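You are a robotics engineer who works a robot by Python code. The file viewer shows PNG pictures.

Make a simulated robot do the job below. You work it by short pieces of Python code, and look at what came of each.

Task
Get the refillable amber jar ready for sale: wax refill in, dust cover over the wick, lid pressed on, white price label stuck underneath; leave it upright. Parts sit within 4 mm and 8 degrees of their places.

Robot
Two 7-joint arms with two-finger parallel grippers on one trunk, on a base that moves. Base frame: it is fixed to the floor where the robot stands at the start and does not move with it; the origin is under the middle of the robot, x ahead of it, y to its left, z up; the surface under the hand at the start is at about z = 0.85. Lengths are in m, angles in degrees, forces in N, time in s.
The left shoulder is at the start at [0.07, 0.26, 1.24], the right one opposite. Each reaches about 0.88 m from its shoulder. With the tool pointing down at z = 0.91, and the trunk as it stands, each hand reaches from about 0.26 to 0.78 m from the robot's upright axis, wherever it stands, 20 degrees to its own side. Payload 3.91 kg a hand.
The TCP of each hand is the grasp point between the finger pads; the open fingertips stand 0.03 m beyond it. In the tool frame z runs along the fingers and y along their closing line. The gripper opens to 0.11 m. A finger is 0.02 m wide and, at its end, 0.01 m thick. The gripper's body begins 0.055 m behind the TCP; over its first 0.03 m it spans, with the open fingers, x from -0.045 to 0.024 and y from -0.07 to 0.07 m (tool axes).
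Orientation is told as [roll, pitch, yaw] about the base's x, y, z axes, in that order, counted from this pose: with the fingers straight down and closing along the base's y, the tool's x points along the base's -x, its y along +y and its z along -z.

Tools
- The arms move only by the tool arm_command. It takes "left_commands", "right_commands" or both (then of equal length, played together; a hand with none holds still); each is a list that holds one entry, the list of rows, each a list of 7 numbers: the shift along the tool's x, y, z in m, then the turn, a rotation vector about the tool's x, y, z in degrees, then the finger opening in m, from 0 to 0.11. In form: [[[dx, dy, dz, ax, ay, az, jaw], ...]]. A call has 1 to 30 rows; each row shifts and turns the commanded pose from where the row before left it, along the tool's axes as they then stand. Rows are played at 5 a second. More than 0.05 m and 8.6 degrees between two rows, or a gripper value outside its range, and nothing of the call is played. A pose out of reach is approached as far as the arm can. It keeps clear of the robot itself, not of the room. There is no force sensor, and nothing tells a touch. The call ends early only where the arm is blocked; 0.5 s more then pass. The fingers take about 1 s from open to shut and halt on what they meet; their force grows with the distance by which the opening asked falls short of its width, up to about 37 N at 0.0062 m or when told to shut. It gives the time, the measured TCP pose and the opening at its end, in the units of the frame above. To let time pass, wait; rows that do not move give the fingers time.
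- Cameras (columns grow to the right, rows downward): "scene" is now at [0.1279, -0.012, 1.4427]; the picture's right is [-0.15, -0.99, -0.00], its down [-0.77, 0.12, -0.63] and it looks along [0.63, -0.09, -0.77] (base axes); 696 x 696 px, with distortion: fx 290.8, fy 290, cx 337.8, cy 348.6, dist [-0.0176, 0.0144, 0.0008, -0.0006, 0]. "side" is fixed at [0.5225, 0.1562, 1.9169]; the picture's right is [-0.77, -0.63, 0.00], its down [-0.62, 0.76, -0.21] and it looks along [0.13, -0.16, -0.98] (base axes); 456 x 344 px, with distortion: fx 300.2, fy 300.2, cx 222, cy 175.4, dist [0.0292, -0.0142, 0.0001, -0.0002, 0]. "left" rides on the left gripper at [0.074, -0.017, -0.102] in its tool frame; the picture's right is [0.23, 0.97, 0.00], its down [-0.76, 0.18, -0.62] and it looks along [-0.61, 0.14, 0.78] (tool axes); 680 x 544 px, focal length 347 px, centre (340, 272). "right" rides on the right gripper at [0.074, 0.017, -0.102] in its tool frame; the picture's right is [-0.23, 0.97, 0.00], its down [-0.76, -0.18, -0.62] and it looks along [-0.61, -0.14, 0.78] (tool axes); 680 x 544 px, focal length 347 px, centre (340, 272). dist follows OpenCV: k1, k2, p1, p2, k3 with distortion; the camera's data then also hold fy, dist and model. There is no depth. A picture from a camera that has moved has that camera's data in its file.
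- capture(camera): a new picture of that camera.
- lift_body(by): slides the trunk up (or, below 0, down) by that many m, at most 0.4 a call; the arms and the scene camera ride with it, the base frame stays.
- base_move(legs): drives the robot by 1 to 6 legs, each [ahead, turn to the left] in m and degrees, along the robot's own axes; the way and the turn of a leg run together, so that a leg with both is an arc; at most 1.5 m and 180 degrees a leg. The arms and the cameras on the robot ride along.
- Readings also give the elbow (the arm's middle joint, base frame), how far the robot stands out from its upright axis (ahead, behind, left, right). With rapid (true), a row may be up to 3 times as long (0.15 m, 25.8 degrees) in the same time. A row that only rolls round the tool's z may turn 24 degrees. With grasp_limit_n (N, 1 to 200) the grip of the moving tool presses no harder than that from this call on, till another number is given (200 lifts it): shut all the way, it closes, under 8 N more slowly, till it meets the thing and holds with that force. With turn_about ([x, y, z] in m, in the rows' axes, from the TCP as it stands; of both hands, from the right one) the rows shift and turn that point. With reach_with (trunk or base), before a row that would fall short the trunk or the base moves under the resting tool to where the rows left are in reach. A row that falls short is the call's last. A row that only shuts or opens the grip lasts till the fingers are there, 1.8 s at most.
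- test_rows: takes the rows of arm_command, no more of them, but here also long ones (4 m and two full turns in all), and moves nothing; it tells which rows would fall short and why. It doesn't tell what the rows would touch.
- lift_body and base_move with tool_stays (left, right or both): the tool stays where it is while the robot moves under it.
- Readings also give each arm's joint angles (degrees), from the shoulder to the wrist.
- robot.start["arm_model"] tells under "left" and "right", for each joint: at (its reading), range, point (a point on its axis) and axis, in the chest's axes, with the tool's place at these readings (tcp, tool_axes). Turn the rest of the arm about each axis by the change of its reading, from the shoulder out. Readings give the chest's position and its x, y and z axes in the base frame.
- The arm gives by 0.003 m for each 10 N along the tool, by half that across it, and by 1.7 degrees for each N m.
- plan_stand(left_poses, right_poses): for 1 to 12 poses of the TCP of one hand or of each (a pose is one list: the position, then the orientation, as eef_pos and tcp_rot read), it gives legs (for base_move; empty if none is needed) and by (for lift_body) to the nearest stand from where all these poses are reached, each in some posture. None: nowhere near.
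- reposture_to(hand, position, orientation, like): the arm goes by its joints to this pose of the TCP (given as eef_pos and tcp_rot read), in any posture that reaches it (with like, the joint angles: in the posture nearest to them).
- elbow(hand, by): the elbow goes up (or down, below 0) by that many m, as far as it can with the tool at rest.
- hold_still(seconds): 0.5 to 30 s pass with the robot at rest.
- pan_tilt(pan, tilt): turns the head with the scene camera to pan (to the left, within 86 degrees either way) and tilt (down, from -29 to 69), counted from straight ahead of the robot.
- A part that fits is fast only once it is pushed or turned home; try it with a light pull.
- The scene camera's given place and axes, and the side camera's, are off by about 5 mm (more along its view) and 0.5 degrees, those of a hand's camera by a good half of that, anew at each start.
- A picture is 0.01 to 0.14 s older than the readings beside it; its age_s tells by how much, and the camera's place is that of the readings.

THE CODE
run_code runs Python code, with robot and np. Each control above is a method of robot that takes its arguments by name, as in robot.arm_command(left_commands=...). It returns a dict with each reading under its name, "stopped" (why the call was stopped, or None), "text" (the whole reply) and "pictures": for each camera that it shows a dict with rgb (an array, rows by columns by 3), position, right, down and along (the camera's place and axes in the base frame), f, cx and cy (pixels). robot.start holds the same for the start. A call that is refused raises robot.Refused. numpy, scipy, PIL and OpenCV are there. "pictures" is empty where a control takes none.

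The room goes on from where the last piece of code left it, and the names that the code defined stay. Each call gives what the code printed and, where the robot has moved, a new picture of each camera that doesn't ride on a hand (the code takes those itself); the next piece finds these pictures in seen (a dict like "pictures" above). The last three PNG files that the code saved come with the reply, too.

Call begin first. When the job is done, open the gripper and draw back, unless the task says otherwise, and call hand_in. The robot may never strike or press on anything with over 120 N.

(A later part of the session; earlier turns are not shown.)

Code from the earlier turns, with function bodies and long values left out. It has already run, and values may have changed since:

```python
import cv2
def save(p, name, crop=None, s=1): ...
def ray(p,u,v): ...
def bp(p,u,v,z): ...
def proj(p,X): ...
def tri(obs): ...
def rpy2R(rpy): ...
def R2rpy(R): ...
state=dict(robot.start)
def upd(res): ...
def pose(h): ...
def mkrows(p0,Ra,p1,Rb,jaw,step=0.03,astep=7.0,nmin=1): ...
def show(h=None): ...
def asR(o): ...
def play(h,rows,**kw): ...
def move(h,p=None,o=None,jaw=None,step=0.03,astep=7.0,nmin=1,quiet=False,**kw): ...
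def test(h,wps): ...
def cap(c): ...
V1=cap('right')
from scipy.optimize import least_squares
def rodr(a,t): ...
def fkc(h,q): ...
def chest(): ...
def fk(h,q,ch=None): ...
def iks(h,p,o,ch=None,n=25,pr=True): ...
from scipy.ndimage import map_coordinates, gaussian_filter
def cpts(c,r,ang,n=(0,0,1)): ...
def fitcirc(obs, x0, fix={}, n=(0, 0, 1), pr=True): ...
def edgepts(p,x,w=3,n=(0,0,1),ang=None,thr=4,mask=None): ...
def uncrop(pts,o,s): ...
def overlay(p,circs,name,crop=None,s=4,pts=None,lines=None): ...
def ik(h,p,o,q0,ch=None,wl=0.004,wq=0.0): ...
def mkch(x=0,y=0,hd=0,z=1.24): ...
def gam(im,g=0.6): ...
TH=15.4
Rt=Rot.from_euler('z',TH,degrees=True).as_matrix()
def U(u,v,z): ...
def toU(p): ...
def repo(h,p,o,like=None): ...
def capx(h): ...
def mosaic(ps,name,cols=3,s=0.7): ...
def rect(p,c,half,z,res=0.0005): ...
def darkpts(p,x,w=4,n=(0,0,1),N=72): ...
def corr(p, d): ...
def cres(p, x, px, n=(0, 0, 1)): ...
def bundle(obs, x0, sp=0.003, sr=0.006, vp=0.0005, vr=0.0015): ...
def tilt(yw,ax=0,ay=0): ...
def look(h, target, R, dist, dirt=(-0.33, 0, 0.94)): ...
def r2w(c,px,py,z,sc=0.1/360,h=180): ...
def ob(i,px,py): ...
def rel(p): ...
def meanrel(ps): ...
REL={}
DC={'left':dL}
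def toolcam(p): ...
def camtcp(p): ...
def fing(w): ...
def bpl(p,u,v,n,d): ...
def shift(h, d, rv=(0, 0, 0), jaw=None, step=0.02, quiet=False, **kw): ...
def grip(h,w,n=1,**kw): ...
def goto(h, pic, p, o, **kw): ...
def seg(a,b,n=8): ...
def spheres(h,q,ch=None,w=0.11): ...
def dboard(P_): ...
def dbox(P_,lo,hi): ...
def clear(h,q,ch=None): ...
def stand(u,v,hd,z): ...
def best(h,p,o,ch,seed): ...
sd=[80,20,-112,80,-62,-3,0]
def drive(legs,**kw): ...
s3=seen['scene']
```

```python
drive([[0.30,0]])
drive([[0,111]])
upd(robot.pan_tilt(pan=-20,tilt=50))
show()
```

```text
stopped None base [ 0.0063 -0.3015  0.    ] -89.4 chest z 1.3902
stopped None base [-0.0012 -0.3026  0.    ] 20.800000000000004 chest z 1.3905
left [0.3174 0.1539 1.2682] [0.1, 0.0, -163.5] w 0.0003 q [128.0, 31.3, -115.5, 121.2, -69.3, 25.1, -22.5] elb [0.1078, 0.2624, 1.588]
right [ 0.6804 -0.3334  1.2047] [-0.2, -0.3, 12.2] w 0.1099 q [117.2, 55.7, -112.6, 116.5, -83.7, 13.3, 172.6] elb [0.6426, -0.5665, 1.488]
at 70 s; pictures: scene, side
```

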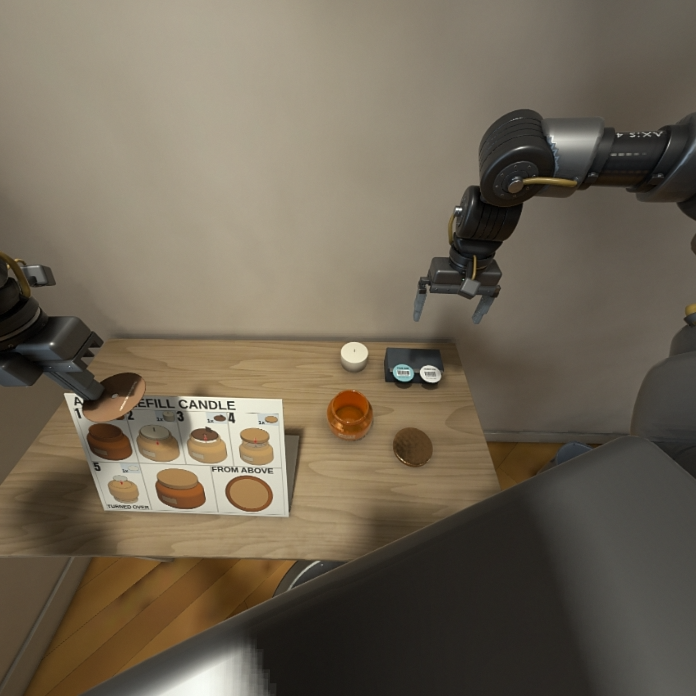

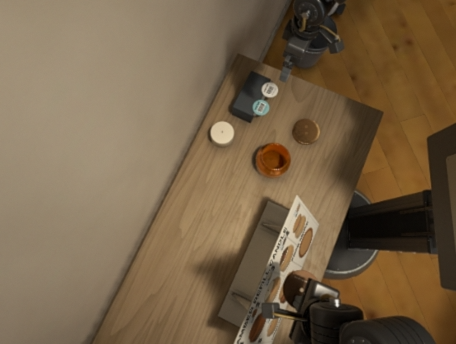

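```python
plan=[((0.66,-0.27,0.92),30,0,0,0.27),((0.66,-0.27,0.92),30,0,-25,0.27),((0.62,-0.27,0.92),80,0,0,0.27),((0.62,-0.25,0.92),115,0,-15,0.27),((0.58,-0.27,0.92),160,0,0,0.28),((0.60,-0.25,0.92),200,0,-10,0.28),((0.60,-0.25,0.92),270,0,0,0.28),((0.60,-0.27,0.92),290,0,-20,0.28)]
qq=np.array(state['right_joint angles']);views=[]
for tg,yw,ax,ay,ds in plan:
    R=tilt(yw,ax,ay);p=look('right',tg,R,ds,(-0.4,0,0.92))
    qq[6]=170-yw+10
    qq,e,m=ik('right',p,R,qq);print(yw,toU(p),qq.round(),round(e,3),round(m),{k:float(v) for k,v in clear('right',qq).items()});views.append((p,R))
```

```text
30 [ 0.5318 -0.4423  1.065 ] [ 100.   46. -120.  118.  -67.   -4.  166.] 0.0 6 {'board': 0.212, 'wall': 0.198, 'table': 0.264}
30 [ 0.4756 -0.4569  1.0373] [ 103.   44. -147.  140.  -42.  -52.  172.] 0.014 0 {'board': 0.213, 'wall': 0.203, 'table': 0.227}
80 [ 0.5101 -0.4543  1.065 ] [ 103.   47. -125.  124.  -64.   -6.  119.] 0.0 20 {'board': 0.221, 'wall': 0.195, 'table': 0.264}
115 [ 0.5412 -0.4748  1.0514] [  94.   62. -114.  115.  -57.   -0.   62.] 0.0 27 {'board': 0.296, 'wall': 0.161, 'table': 0.25}
160 [ 0.5165 -0.438   1.0742] [ 104.   44. -125.  122.  -64.   -4.   40.] 0.0 20 {'board': 0.22, 'wall': 0.191, 'table': 0.273}
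200 [ 0.5756 -0.3977  1.0653] [ 102.   35. -125.   98.  -63.   15.  -13.] 0.0 21 {'board': 0.208, 'wall': 0.088, 'table': 0.264}
270 [ 0.5244 -0.365   1.0742] [ 104.   33. -123.  116.  -62.   -1.  -64.] 0.0 22 {'board': 0.162, 'wall': 0.184, 'table': 0.273}
290 [ 0.5022 -0.3319  1.0521] [ 103.    9. -131.  107.  -68.    9.  -72.] 0.0 16 {'board': 0.085, 'wall': 0.197, 'table': 0.249}
at 70 s; pictures: none, as the robot has not moved
```

```python
RV=[]
R=tilt(55,0,-15);views[1]=(look('right',(0.66,-0.27,0.92),R,0.27,(-0.4,0,0.92)),R)
R=tilt(40,0,0);views[0]=(look('right',(0.68,-0.25,0.92),R,0.27,(-0.4,0,0.92)),R)
for p,R in views:
    res=move('right',p,R,astep=8);RV.append(capx('right'))
    if res['stopped']: break
mosaic(RV,'a.png')
```

```text
right [ 0.6516 -0.2699  1.0652] [0.3, 0.1, 40.0] w 0.1099 q [99.1, 44.7, -117.7, 112.4, -67.7, -1.7, 152.0] elb [0.6713, -0.4842, 1.4211]
right [ 0.6182 -0.3273  1.0519] [-0.2, -14.7, 55.4] w 0.1099 q [96.2, 60.5, -120.5, 131.0, -58.1, -24.6, 134.5] elb [0.6494, -0.5922, 1.4007]
right [ 0.6132 -0.3023  1.0658] [-0.1, -0.6, 79.6] w 0.1099 q [99.6, 48.5, -119.4, 123.7, -67.6, -7.1, 118.8] elb [0.6682, -0.5127, 1.4238]
right [ 0.647  -0.3146  1.0504] [0.0, -14.8, 115.1] w 0.1099 q [96.8, 60.9, -119.3, 115.1, -54.1, 0.2, 62.3] elb [0.652, -0.5905, 1.4038]
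right [ 0.6149 -0.2853  1.0768] [0.1, 0.1, 159.9] w 0.1099 q [104.7, 44.8, -122.8, 122.7, -65.7, -2.9, 40.5] elb [0.6686, -0.4891, 1.4412]
right [ 0.6603 -0.2293  1.063 ] [0.0, -10.3, -159.9] w 0.1099 q [102.3, 34.7, -125.1, 97.9, -63.2, 16.3, -12.6] elb [0.6709, -0.4252, 1.4368]
right [ 0.6026 -0.2125  1.0744] [0.1, -0.2, -89.7] w 0.1099 q [105.2, 32.1, -124.3, 116.4, -61.3, 0.5, -63.6] elb [0.6658, -0.4099, 1.4546]
right [ 0.5701 -0.1863  1.0529] [0.1, -20.1, -70.4] w 0.1099 q [101.3, 10.3, -128.2, 106.3, -71.5, 7.6, -72.3] elb [0.6221, -0.2708, 1.443]
at 82 s; pictures: scene, side, a.png
```

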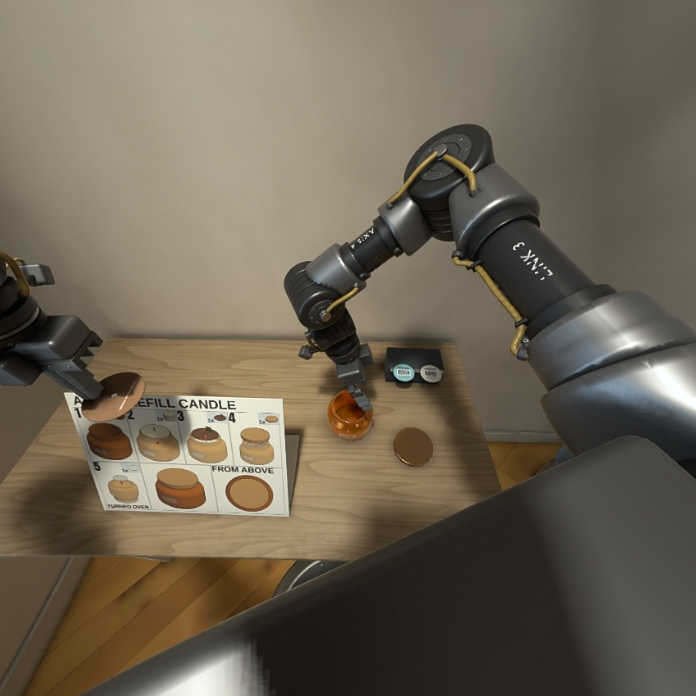

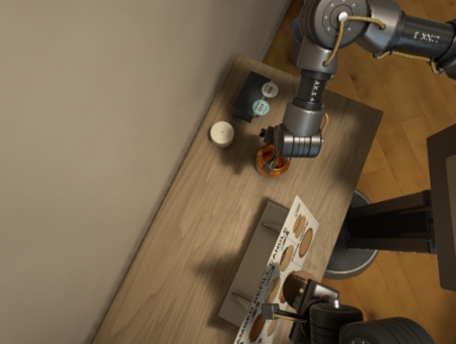

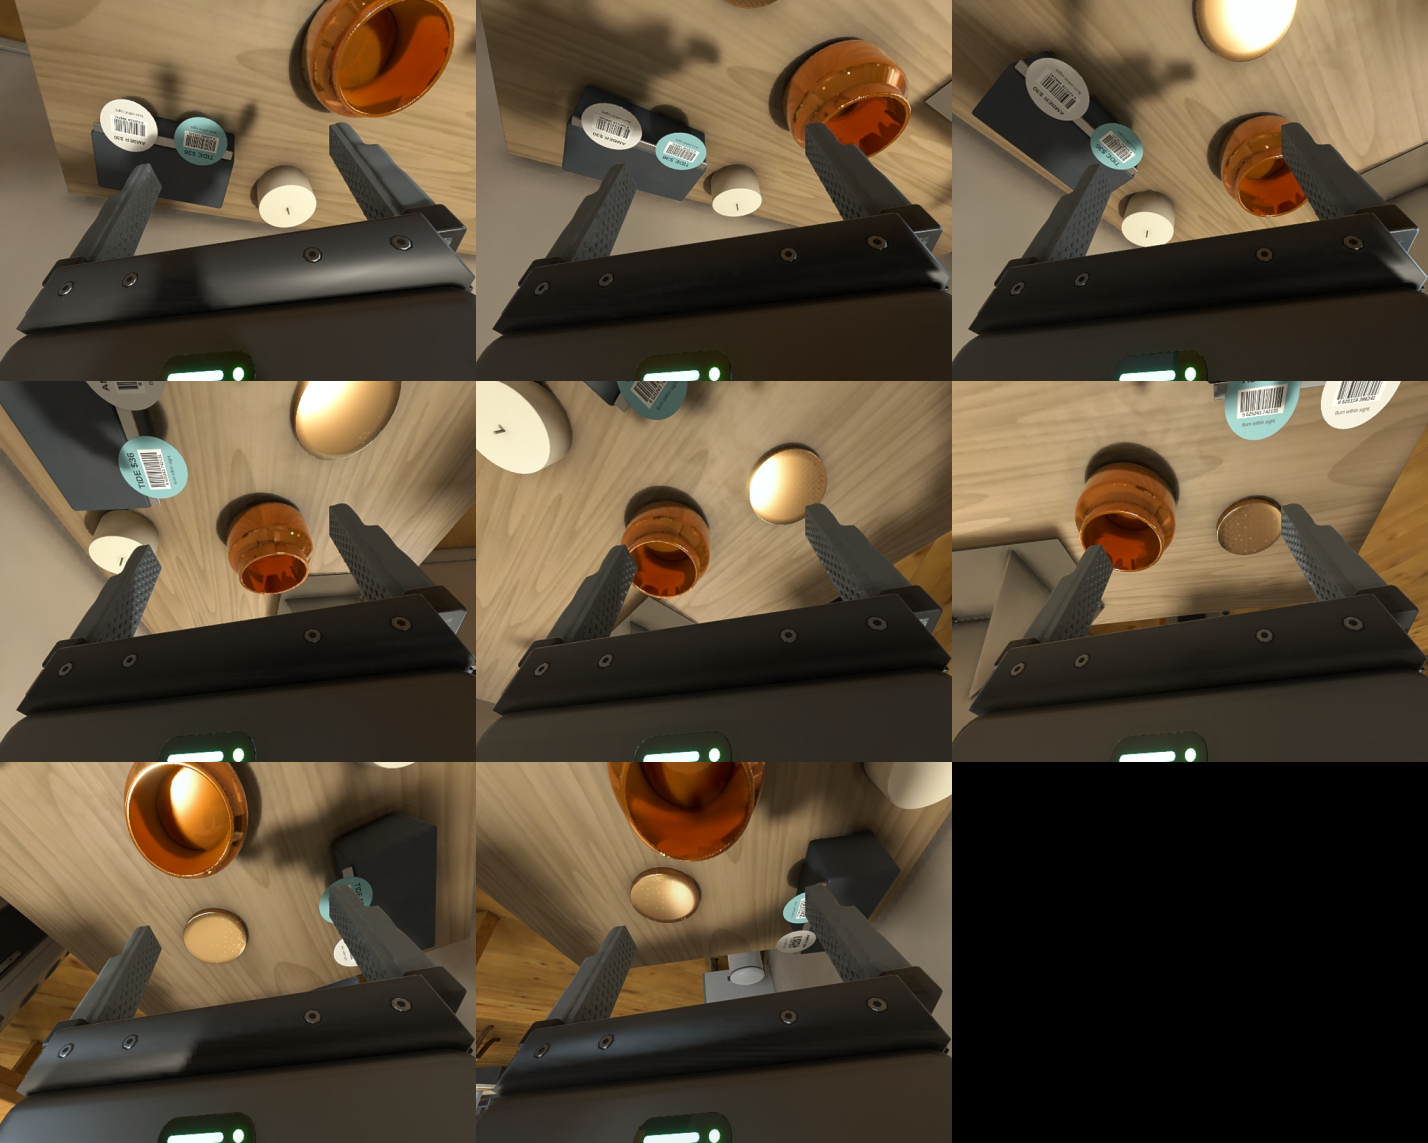

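```python
REL['right']=meanrel(RV)
gm=np.zeros((544,680),np.uint8)
cv2.fillPoly(gm,[np.array([(0,470),(55,370),(95,355),(150,265),(195,228),(218,228),(238,268),(200,360),(510,310),(465,225),(465,172),(500,170),(548,203),(630,285),(679,320),(679,543),(0,543)],np.int32)],1)
free=lambda c: gm[int(c[1]),int(c[0])]==0
def colpts(p,x,kind,w=6,mask=free,n=(0,0,1)):
    # edge points where the inside has the given colour
    e=edgepts(p,x,w,n=n,thr=25,mask=mask)
    if len(e)==0: return e
    c=proj(p,x[:3])[0];d=c-e;d/=np.linalg.norm(d,axis=1)[:,None];im=p['rgb'].astype(float)
    f=lambda q: np.stack([map_coordinates(im[...,k],[q[:,1],q[:,0]],order=1) for k in range(3)],1)
    a,b=f(e+2*d),f(e-2*d)
    if kind=='blue': ok=(a[:,2]>a[:,0]+15)&(a[:,1]>b[:,1]-40)&(b[:,2]<b[:,0]+15)
    else: ok=(a[:,2]>b[:,2]+25)&(a[:,2]>0.7*a[:,0])
    return e[ok]
X0=np.array([[0.7334,-0.3601,0.923,0.029],[0.714,-0.286,0.923,0.029],[0.768,-0.128,0.905,0.041]])
kinds=['white','blue','white']
def getobs(ps,X,d,w,V=None):
    obs=[]
    for i,p in enumerate(ps):
        q=corr(p,d+(V[i] if V is not None else 0));L=[]
        for k in range(len(X)):
            if (X[k][:3]-q['position'])@q['along']<0.05: continue
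            e=colpts(q,X[k],kinds[k],w)
            if len(e)>=12: L.append((k,e))
        obs.append((p,L))
    print([[(k,len(e)) for k,e in L] for p,L in obs]);return obs
dR,X,V=bundle(getobs(RV,X0,np.zeros(6),7),X0)
dR,X,V=bundle(getobs(RV,X,dR,2.5,V),X)
DC['right']=dR;wl,bl,wax=X
q=toolcam(RV[0]);overlay(q,[],'a.png',(130,140,560,330),3,lines=fing(0.11))
overlay(corr(RV[0],dR+V[0]),list(X),'b.png',(100,100,500,350),3)
```

```text
[ 0.0733  0.0176 -0.1028] [0.0011 0.0011 0.0005] [0.0774 0.0961 0.0403]
[[(0, 71), (1, 34), (2, 72)], [(0, 71), (1, 67), (2, 72)], [(0, 39), (1, 18), (2, 54)], [(1, 30), (2, 29)], [(2, 12)], [], [], [(0, 28), (1, 16)]]
d [ 0.0005 -0.0015 -0.0021  0.0077 -0.002  -0.0011] sd [0.0007 0.0015 0.0022 0.0018 0.0032 0.0031]
X [[ 0.7264 -0.3595  0.9258  0.0291]
 [ 0.7092 -0.2856  0.9258  0.0291]
 [ 0.7619 -0.1314  0.9028  0.0417]] sd [[0.001  0.0009 0.0017 0.0002]
 [0.0007 0.0005 0.0017 0.0002]
 [0.0014 0.0014 0.0019 0.0004]]
V [[ 0.0002  0.0001  0.0004  0.0007 -0.0002 -0.0006]
 [ 0.0001 -0.0003 -0.0009  0.0002  0.0009  0.0003]
 [-0.0005 -0.      0.0001 -0.001  -0.0011  0.0002]
 [ 0.0001  0.0006  0.0005 -0.0008  0.0005  0.0004]
 [ 0.0001 -0.0002 -0.0002  0.0005 -0.0003  0.0003]
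 [ 0.      0.      0.     -0.      0.     -0.    ]
 [ 0.      0.     -0.     -0.      0.     -0.    ]
 [ 0.0001 -0.0001  0.0001  0.0009  0.     -0.0007]] rms 0.7958992513217132
[[(0, 70), (1, 31), (2, 72)], [(0, 72), (1, 71), (2, 72)], [(0, 68), (1, 34), (2, 55)], [(0, 17), (1, 69), (2, 34)], [(2, 43)], [(0, 38), (1, 37)], [(0, 23), (1, 15)], [(0, 35), (1, 32), (2, 13)]]
d [ 0.0004 -0.0023 -0.0009  0.0074 -0.0023 -0.0014] sd [0.0006 0.0012 0.002  0.0012 0.003  0.0028]
X [[ 0.7262 -0.3593  0.925   0.0291]
 [ 0.709  -0.2855  0.9251  0.029 ]
 [ 0.7614 -0.1321  0.9025  0.0416]] sd [[0.0008 0.0008 0.0015 0.0002]
 [0.0007 0.0005 0.0014 0.0002]
 [0.0012 0.001  0.0015 0.0003]]
V [[ 0.0002  0.      0.0005  0.0006 -0.0004 -0.    ]
 [ 0.0002 -0.0003 -0.001   0.0003  0.0008  0.0016]
 [-0.0007  0.     -0.0003 -0.0008 -0.0005 -0.0002]
 [ 0.0001  0.0006  0.0008 -0.0005  0.0002  0.0009]
 [ 0.0003 -0.0002 -0.0003  0.0003 -0.0003  0.0005]
 [-0.0002 -0.0001 -0.      0.0001  0.0002 -0.001 ]
 [-0.0002  0.0001  0.0001 -0.0002 -0.001   0.0003]
 [ 0.0003 -0.0003  0.0002  0.0005  0.0008 -0.0022]] rms 0.462214441847587
at 82 s; pictures: a.png, b.png
```

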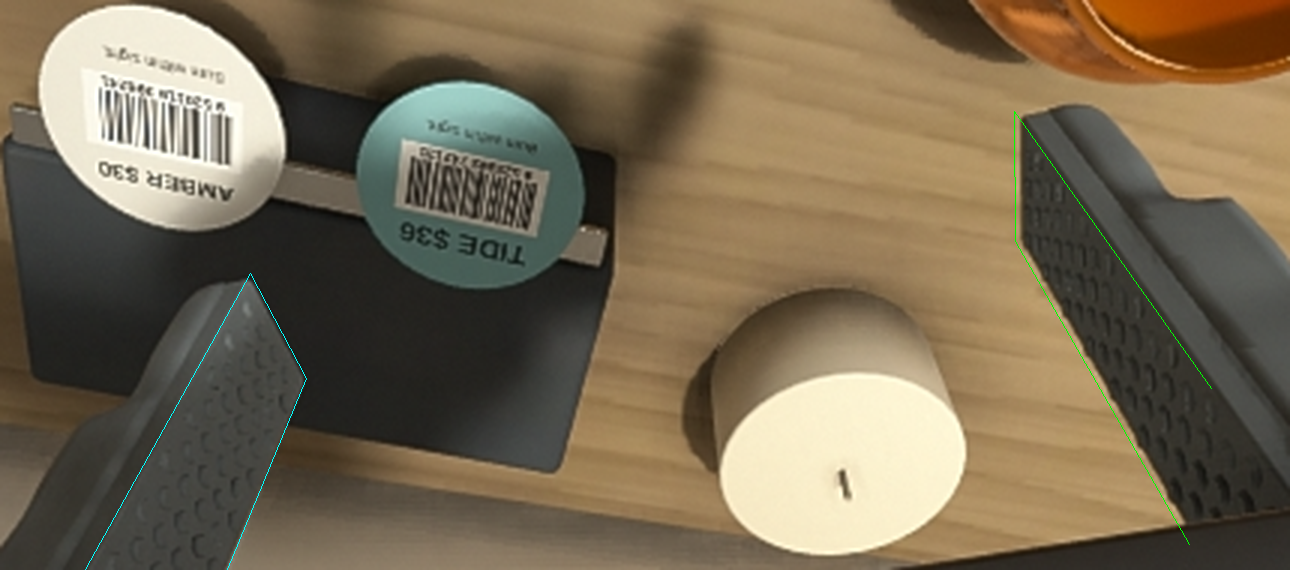

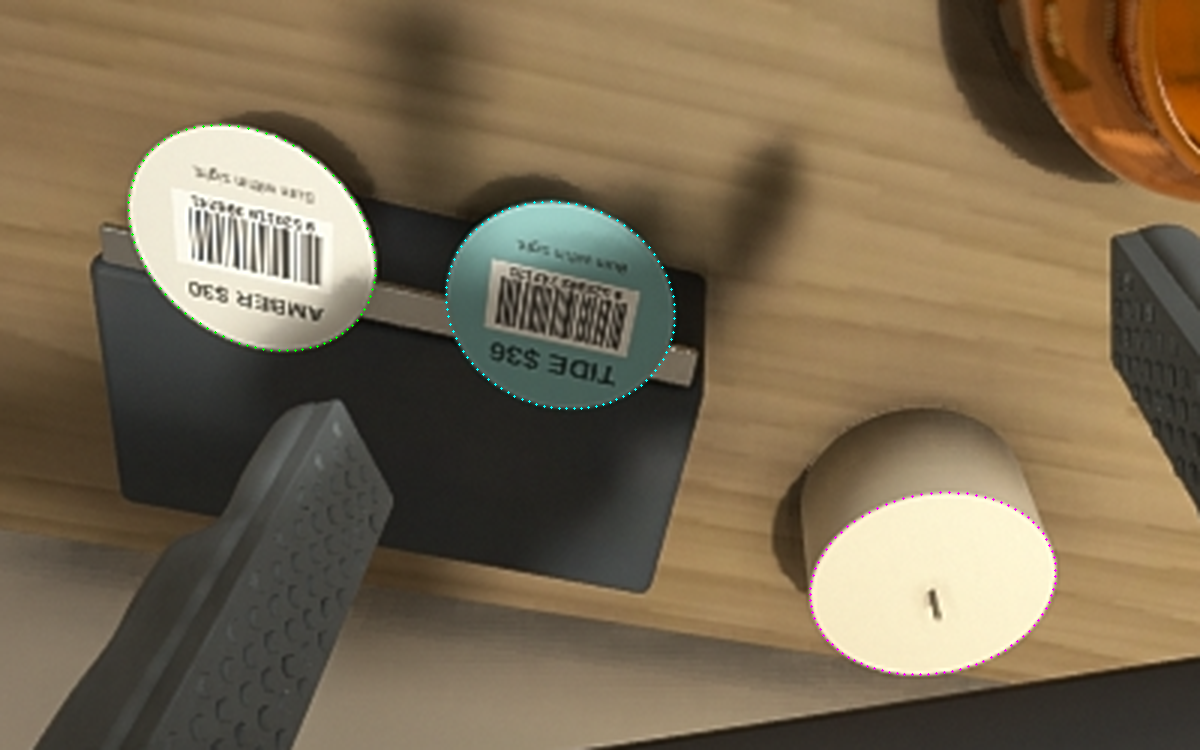

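```python
FP=np.array([(0.01,-0.055,0.0295),(-0.01,-0.055,0.0295),(0.01,0.055,0.0295),(-0.01,0.055,0.0295)]);FPX=uncrop([(250,279),(306,379),(1021,117),(1022,241)],(130,140),3)
def bundle2(obs,x0,h='right',sp=0.003,sr=0.006,vp=0.0005,vr=0.0015):
    x0=np.array(x0,float);K=len(x0);N=len(obs);T,M=REL[h];b=dict(obs[0][0]);b['position']=T;b['right'],b['down'],b['along']=M.T
    def f(y):
        d=y[:6];X=y[6:6+4*K].reshape(K,4);V=y[6+4*K:].reshape(N,6);out=[d[:3]/sp,d[3:]/sr,(V[:,:3]/vp).ravel(),(V[:,3:]/vr).ravel(),(proj(corr(b,d),FP)-FPX).ravel()/0.8]
        for (p,L),v in zip(obs,V):
            q=corr(p,d+v)
            for k,px in L: 
                r=cres(q,X[k],px)/0.7;out.append(np.sign(r)*np.sqrt(2*(np.sqrt(1+r*r)-1)))
        return np.concatenate(out)
    s=least_squares(f,np.r_[np.zeros(6),x0.ravel(),np.zeros(6*N)],x_scale=0.001)
    print('d',s.x[:6],'X',s.x[6:6+4*K].reshape(K,4),(proj(corr(b,s.x[:6]),FP)-FPX))
    return s.x[:6],s.x[6:6+4*K].reshape(K,4),s.x[6+4*K:].reshape(N,6)
dR,X,V=bundle2(getobs(RV,X,dR,2.5,V),X)
DC['right']=dR;wl,bl,wax=X
RVc=[corr(p,dR+v) for p,v in zip(RV,V)]
jc=np.array([0.562,-0.171])
mosaic([rect(p,jc,0.07,0.935,0.0003) for p in RVc],'a.png',4,0.75)
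print('wick',tri([(RVc[0],*uncrop([(938,618)],(100,100),3)[0]),(RVc[4],(496-476)/0.7,(426-381)/0.7)]))
save(RVc[4],'b.png',(0,0,160,160),6)
save(RVc[3],'c.png',(300,140,480,320),6)
```

```text
[[(0, 70), (1, 32), (2, 72)], [(0, 72), (1, 71), (2, 72)], [(0, 68), (1, 35), (2, 55)], [(0, 17), (1, 69), (2, 33)], [(2, 43)], [(0, 38), (1, 37)], [(0, 22), (1, 14)], [(0, 35), (1, 32), (2, 13)]]
d [-0.0002 -0.0028 -0.0003  0.0068 -0.0009 -0.0019] X [[ 0.7262 -0.3591  0.9249  0.029 ]
 [ 0.709  -0.2854  0.9249  0.029 ]
 [ 0.7611 -0.1322  0.9023  0.0415]] [[-0.1493 -0.9986]
 [ 0.0094  0.8963]
 [-0.3746 -0.7575]
 [-0.633   1.1498]]
wick (array([ 0.7666, -0.129 ,  0.9069]), [np.float64(0.002589355592056707), np.float64(0.0025893555920567532)])
at 82 s; pictures: a.png, b.png, c.png
```

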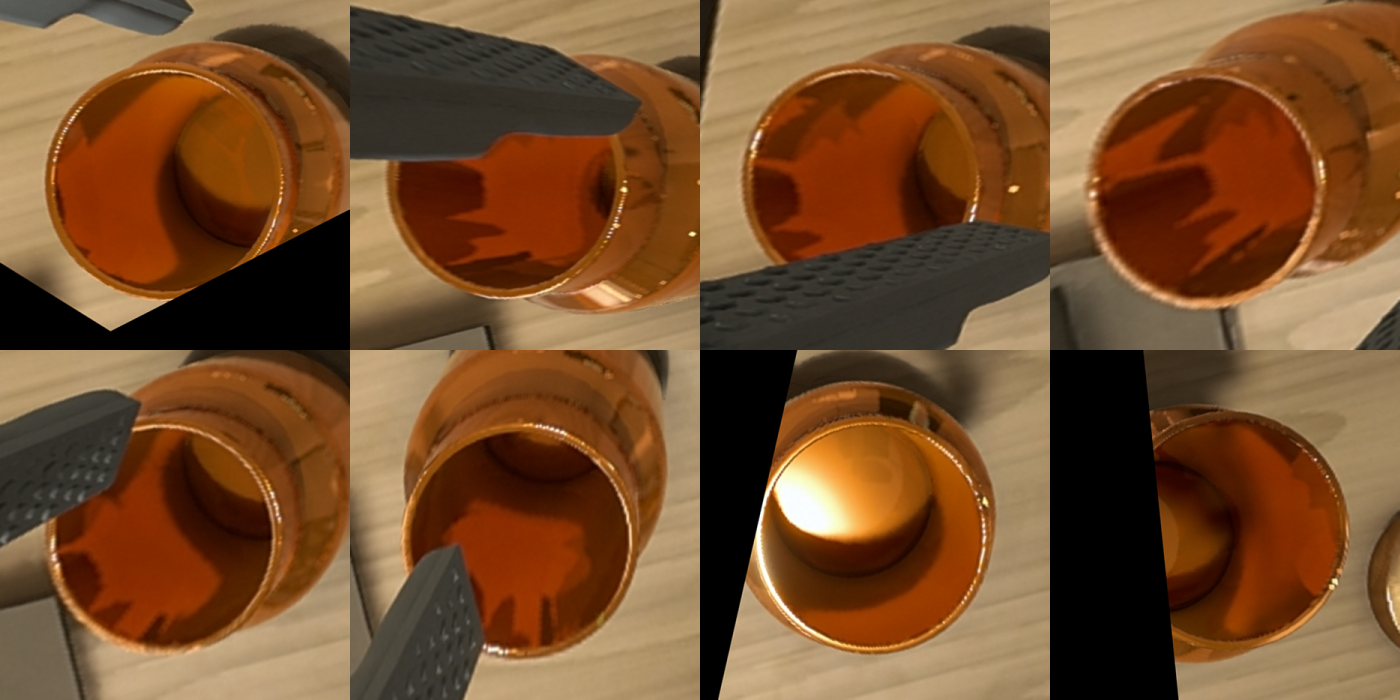

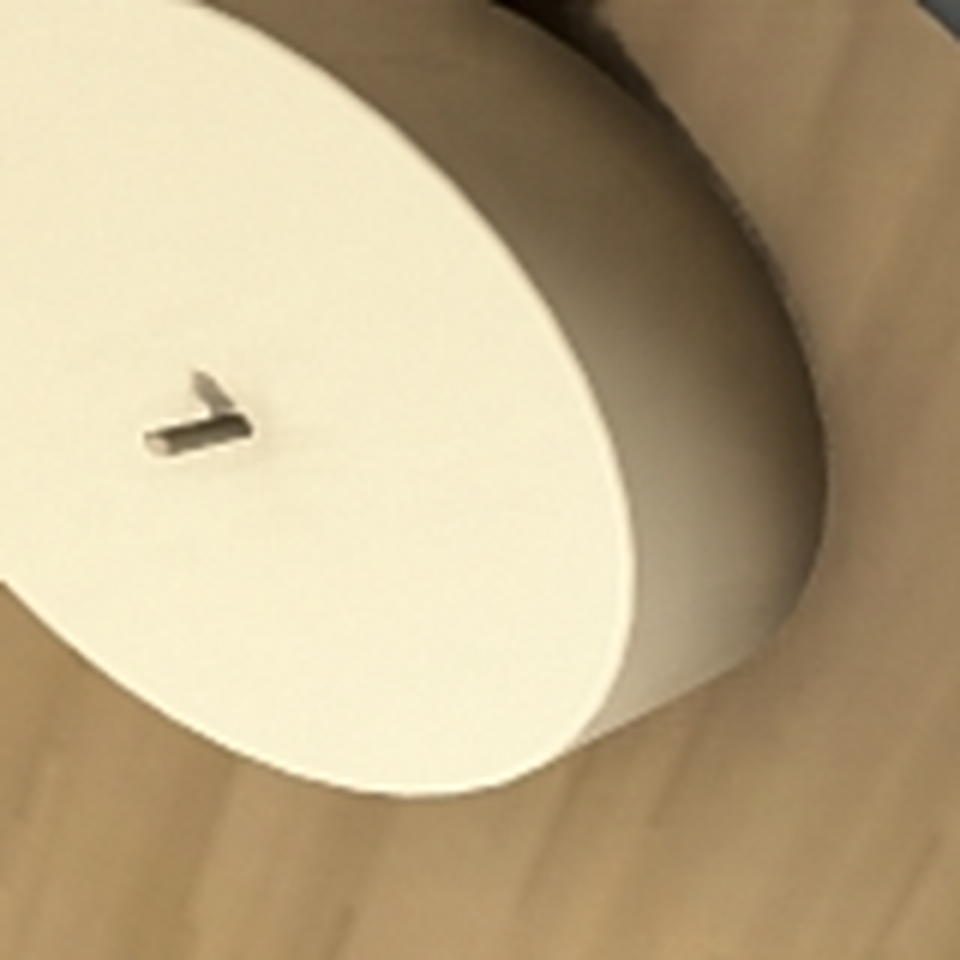

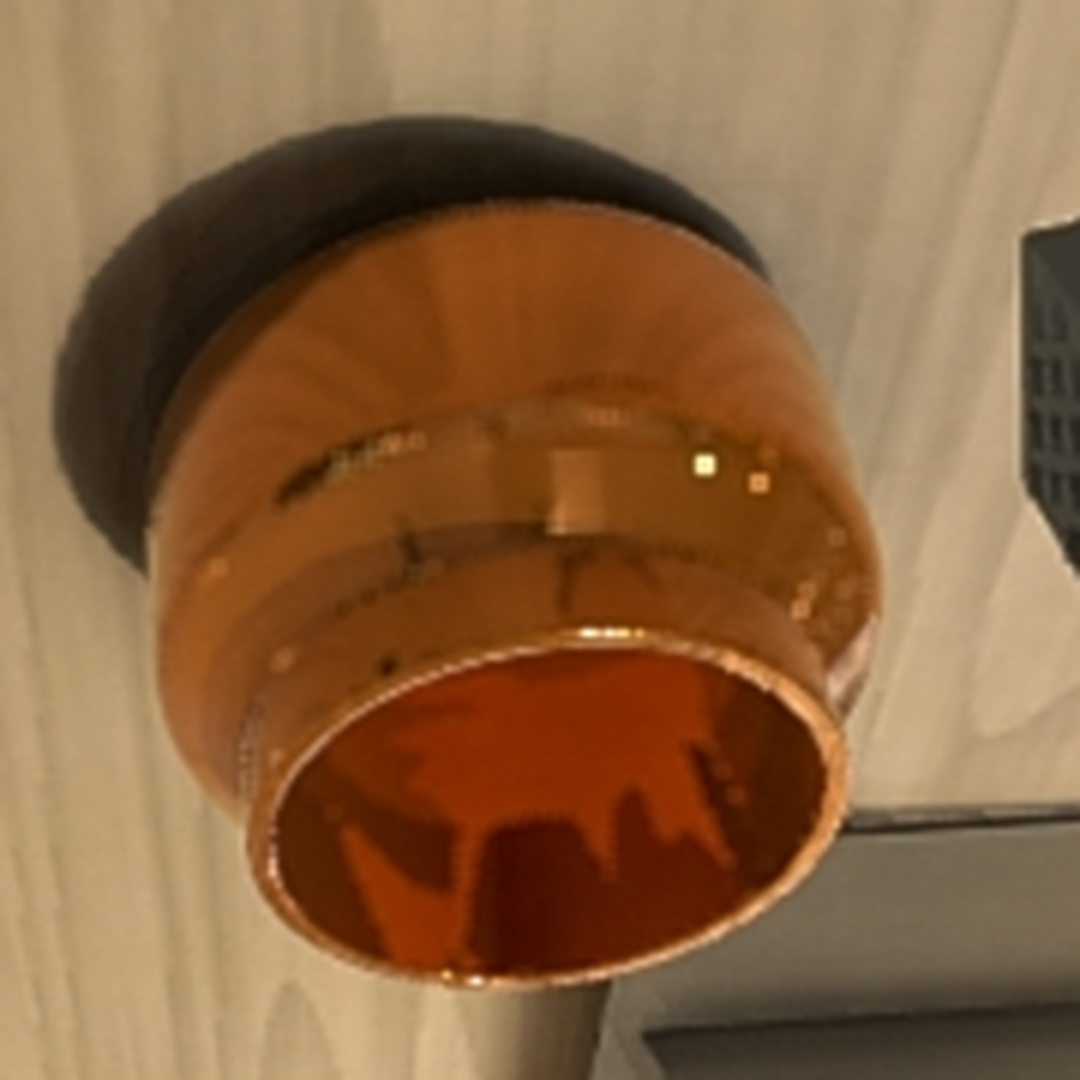

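```python
def m2px(i,pts,z=0.935):
    ox,oy=(i%4)*350,(i//4)*350
    return np.array([proj(RVc[i],r2w(jc,x-ox,y-oy,z,0.14/350,175))[0] for x,y in pts])
inn={0:[(56,182),(278,182),(167,72),(167,292)],3:[(1100,190),(1312,190),(1205,81),(1205,297)],4:[(270,535),(165,641),(57,548),(170,431)],5:[(413,545),(630,540),(520,431),(520,648)],6:[(985,530),(875,425),(875,645)],7:[(1340,530),(1225,416),(1225,640)]}
rin=fitcirc([(RVc[i],m2px(i,v)) for i,v in inn.items()],[0.56,-0.171,0.94,0.043])
out_={0:[(46,182),(167,61),(167,300)],3:[(1087,190),(1205,308)],4:[(165,653),(47,548)],5:[(402,545),(520,659)],6:[(875,654),(993,540)],7:[(1349,530),(1225,649)]}
rout=fitcirc([(RVc[i],m2px(i,v)) for i,v in out_.items()],[0.56,-0.171,0.94,0.047])
fl={0:[(175,170),(240,244),(200,103)],4:[(184,450),(260,538)],5:[(540,482),(488,440),(596,450)],6:[(855,577),(934,490),(790,535)],7:[(1237,520),(1170,612),(1180,462)]}
flo=fitcirc([(RVc[i],m2px(i,v)) for i,v in fl.items()],[0.56,-0.171,0.86,0.043])
wt,e=tri([(RVc[0],*uncrop([(937,616)],(100,100),3)[0]),(RVc[4],*uncrop([(158,442)],(0,0),6)[0])]);print('wick tip',wt,e)
print('wick base',bp(RVc[4],*uncrop([(238,424)],(0,0),6)[0],wax[2]))
C=[rin,rout,flo,[rin[0],rin[1],0.922,rout[3]],[rin[0],rin[1],0.90,0.061],[rin[0],rin[1],0.866,0.061]]
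overlay(RVc[3],C,'a.png',(300,140,480,320),6)
overlay(RVc[4],[wax,[wax[0],wax[1],0.85,wax[3]]],'b.png',(0,0,160,160),6)
print('wall',toU(bp(RVc[0],*uncrop([(700,643)],(100,100),3)[0],0.85)),toU(bp(RVc[0],*uncrop([(50,535)],(100,100),3)[0],0.85)),toU(wax[:3]))
```

```text
fit [ 0.5595 -0.1707  0.94    0.0428] rms 1.19 n 22
fit [ 0.56   -0.1703  0.9397  0.0468] rms 0.48 n 13
fit [ 0.5607 -0.1711  0.8615  0.0422] rms 2.64 n 14
wick tip [ 0.7613 -0.1321  0.9155] [np.float64(0.00037502841958548974), np.float64(0.00037502841958558824)]
wick base [ 0.7614 -0.1314  0.9023]
wall [ 0.7906 -0.393   0.85  ] [ 0.7826 -0.6529  0.85  ] [ 0.6987 -0.3295  0.9023]
at 82 s; pictures: a.png, b.png
```

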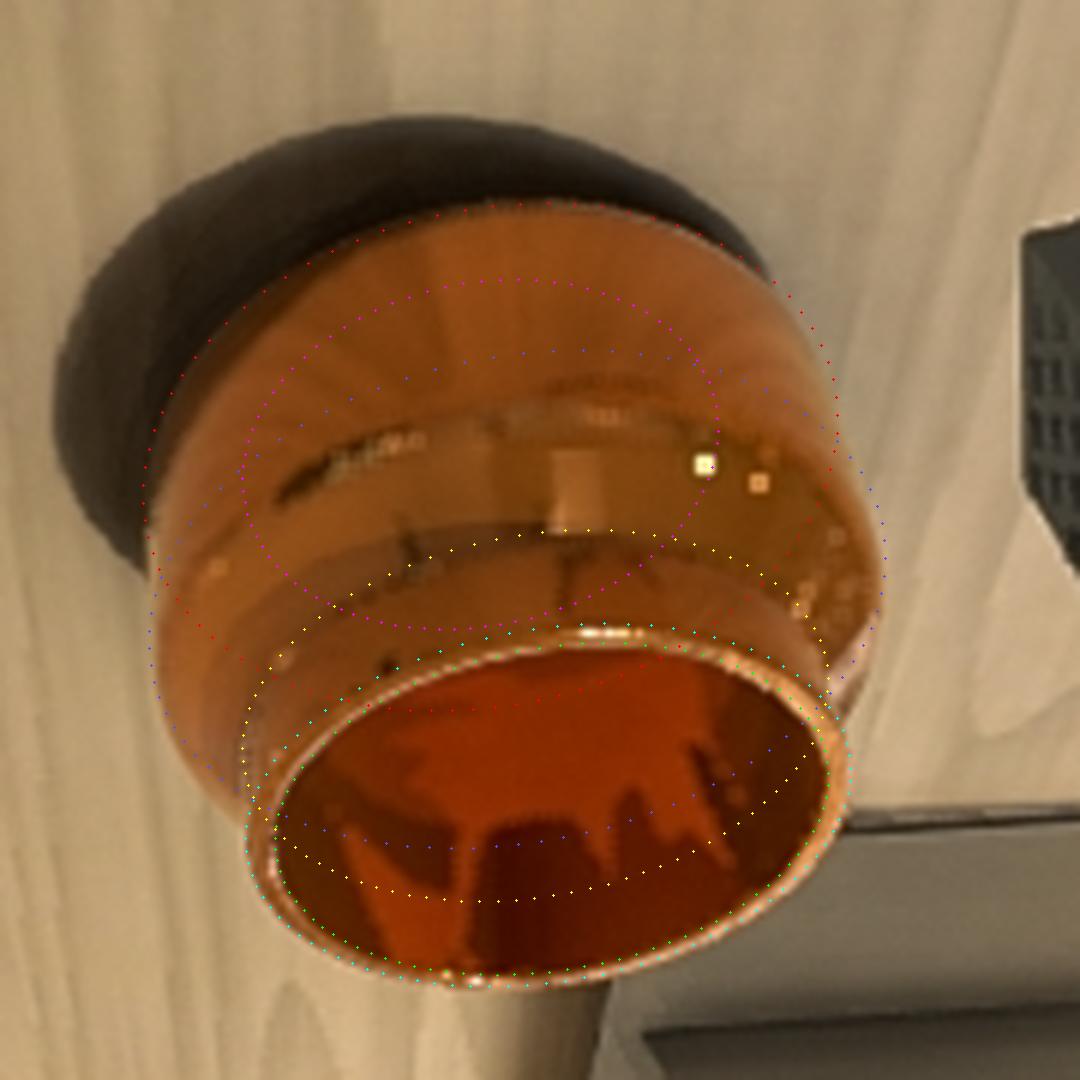

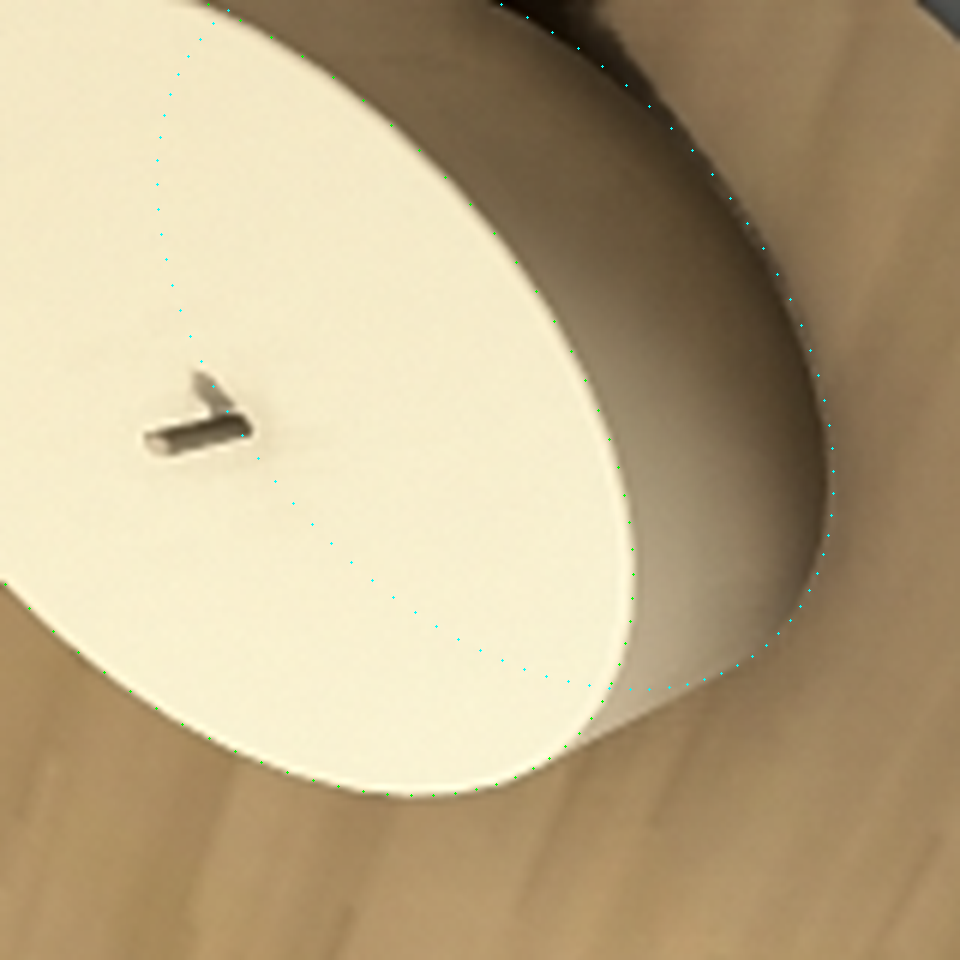

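```python
V1c=corr(V1,dR)
for px in [(2,440),(265,377),(2,462),(272,392)]: print(toU(bp(V1c,px[0]/1.8,px[1]/1.8,0.0)),toU(bp(V1c,px[0]/1.8,px[1]/1.8,0.08)))
c,Cc=chest()
for z in (1.39,1.34,1.30,1.26):
    ch=(np.array([c[0],c[1],z]),Cc);print(z)
    for p,yw in [([0.761,-0.132,0.934],15),([0.761,-0.132,1.0],15),([0.74,-0.135,1.05],15),([0.56,-0.17,1.05],55),([0.56,-0.17,0.945],55)]:
        q,e,m=ik('right',p,[0,0,yw],[95,10,-125,60,-60,20,160],ch);print('  ',q.round(),round(e,3),round(m),{k:float(v) for k,v in clear('right',q,ch).items()})
```

```text
[ 0.7806 -1.9906  0.    ] [ 0.7543 -1.8859  0.08  ]
[ 0.8031 -1.3025  0.    ] [ 0.7753 -1.2432  0.08  ]
[ 0.831  -2.0444  0.    ] [ 0.8014 -1.9361  0.08  ]
[ 0.8393 -1.3099  0.    ] [ 0.8091 -1.2501  0.08  ]
1.39
   [  78.   15. -115.   44.  -62.   11.  145.] 0.0 22 {'board': 0.234, 'wall': 0.039, 'table': 0.133}
   [  87.   19. -116.   56.  -65.   12.  151.] 0.0 19 {'board': 0.224, 'wall': 0.039, 'table': 0.199}
   [  93.   23. -115.   69.  -68.   11.  159.] 0.0 13 {'board': 0.21, 'wall': 0.06, 'table': 0.249}
   [  98.   24. -120.  114.  -63.   -4.  158.] 0.0 14 {'board': 0.076, 'wall': 0.18, 'table': 0.249}
   [  82.   24. -118.  102.  -60.  -13.  148.] 0.0 24 {'board': 0.098, 'wall': 0.184, 'table': 0.144}
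1.34
   [  85.   19. -116.   54.  -64.   12.  150.] 0.0 20 {'board': 0.234, 'wall': 0.039, 'table': 0.133}
   [  93.   21. -118.   62.  -67.   15.  155.] 0.0 17 {'board': 0.224, 'wall': 0.039, 'table': 0.199}
   [  99.   23. -117.   73.  -70.   15.  161.] 0.0 11 {'board': 0.21, 'wall': 0.06, 'table': 0.249}
   [ 105.   25. -120.  118.  -63.    2.  161.] 0.0 11 {'board': 0.076, 'wall': 0.187, 'table': 0.249}
   [  90.   24. -119.  109.  -62.   -9.  154.] 0.0 18 {'board': 0.098, 'wall': 0.179, 'table': 0.144}
1.3
   [  90.   20. -117.   59.  -66.   13.  153.] 0.0 18 {'board': 0.234, 'wall': 0.039, 'table': 0.133}
   [  98.   21. -120.   65.  -68.   18.  157.] 0.0 15 {'board': 0.224, 'wall': 0.039, 'table': 0.199}
   [ 105.   23. -119.   74.  -71.   19.  162.] 0.0 10 {'board': 0.21, 'wall': 0.06, 'table': 0.249}
   [ 111.   25. -119.  120.  -63.    7.  163.] 0.0 9 {'board': 0.076, 'wall': 0.197, 'table': 0.249}
   [  96.   24. -120.  113.  -63.   -5.  157.] 0.0 15 {'board': 0.098, 'wall': 0.179, 'table': 0.144}
1.26
   [  95.   21. -119.   63.  -67.   16.  156.] 0.0 16 {'board': 0.234, 'wall': 0.039, 'table': 0.133}
   [ 103.   21. -122.   67.  -69.   22.  158.] 0.0 14 {'board': 0.224, 'wall': 0.039, 'table': 0.199}
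   [ 110.   23. -122.   75.  -71.   24.  163.] 0.0 9 {'board': 0.21, 'wall': 0.06, 'table': 0.249}
   [ 117.   25. -119.  121.  -63.   13.  163.] 0.0 9 {'board': 0.076, 'wall': 0.21, 'table': 0.249}
   [ 102.   25. -120.  116.  -63.   -1.  160.] 0.0 12 {'board': 0.098, 'wall': 0.183, 'table': 0.144}
at 82 s; pictures: none, as the robot has not moved
```

```python
move('right',[0.58,-0.2,1.05],[0,0,200],astep=8,quiet=True)
move('right',[0.57,-0.17,1.03],[0,0,130],astep=8,quiet=True);JV=[capx('right')]
move('right',[0.56,-0.17,1.02],[0,0,58],astep=8,quiet=True);JV.append(capx('right'))
move('right',[0.74,-0.135,1.02],[0,0,18],jaw=0.03)
move('right',[0.761,-0.132,0.975],[0,0,15],step=0.015)
p=capx('right');qc=corr(p,dR)
e=colpts(qc,wax,'white',6,None);x=fitcirc([(qc,e)],wax,{2:wax[2]})
overlay(qc,[x],'a.png',(150,50,500,350),3,pts=e)
```

```text
right [ 0.7375 -0.1337  1.0188] [0.0, -0.2, 17.8] w 0.0298 q [86.6, 22.9, -109.0, 65.3, -70.1, 5.3, 152.3] elb [0.6521, -0.3447, 1.3621]
right [ 0.7632 -0.1341  0.9745] [0.0, 0.3, 15.1] w 0.0298 q [81.8, 18.5, -111.4, 50.2, -66.4, 9.0, 146.1] elb [0.6386, -0.3183, 1.3305]
fit [ 0.762  -0.1325  0.9023  0.0414] rms 1.12 n 50
at 93 s; pictures: scene, side, a.png
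```

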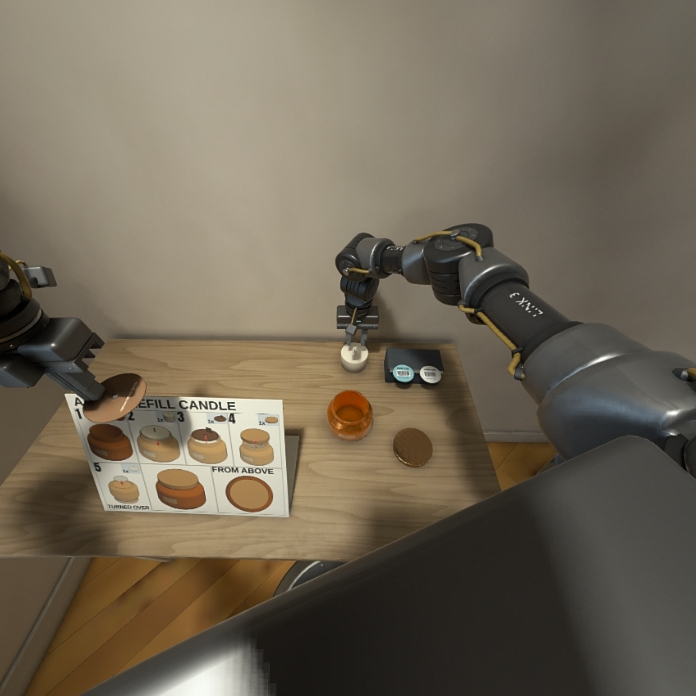

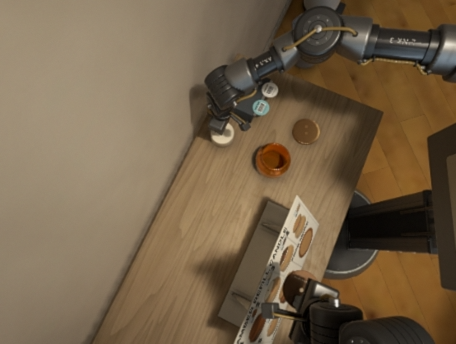

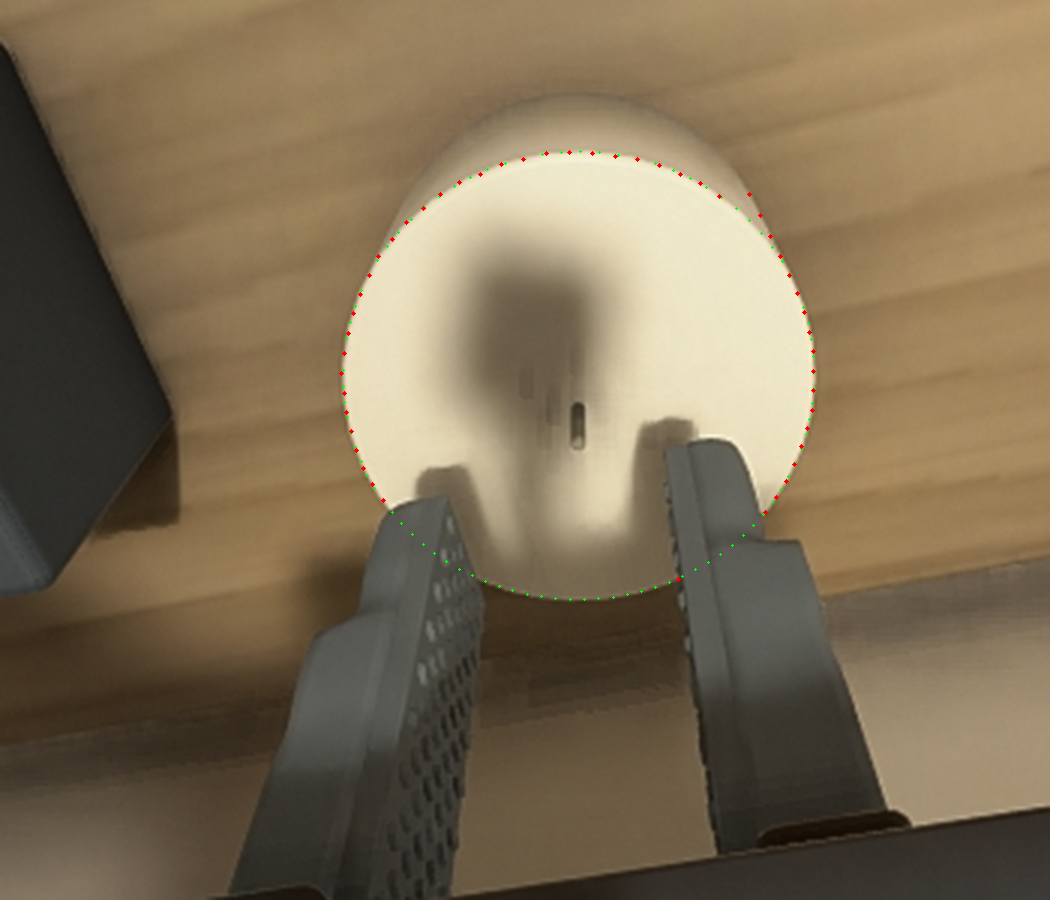

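```python
goto('right',p,[x[0],x[1],0.938],[0,0,15],jaw=0.016,step=0.01)
def fit_tool(p,x0,kind='white',w=6,fix=None,n=(0,0,1)):
    qt=toolcam(p);x=np.array(x0,float)
    for ww in (w,2):
        e=colpts(qt,x,kind,ww,None,n) if kind else edgepts(qt,x,ww,n=n,thr=8)
        x=fitcirc([(qt,e)],x,fix if fix is not None else {3:x0[3]},n=n,pr=(ww==2))
    return x,qt,e
p=capx('right');xt,qt,e=fit_tool(p,[0,0,0.036,0.0414])
print(camtcp(p)[0]);overlay(qt,[xt],'a.png',(200,50,500,350),3,pts=e)
```

```text
right [ 0.7637 -0.1308  0.9399] [0.0, 0.3, 15.1] w 0.0159 q [77.8, 15.1, -112.9, 42.2, -63.5, 10.6, 143.0] elb [0.629, -0.3002, 1.3028]
fit [ 0.0007 -0.0013  0.0363  0.0414] rms 0.26 n 38
[ 0.7622 -0.1302  0.9382]
at 94 s; pictures: scene, side, a.png
```

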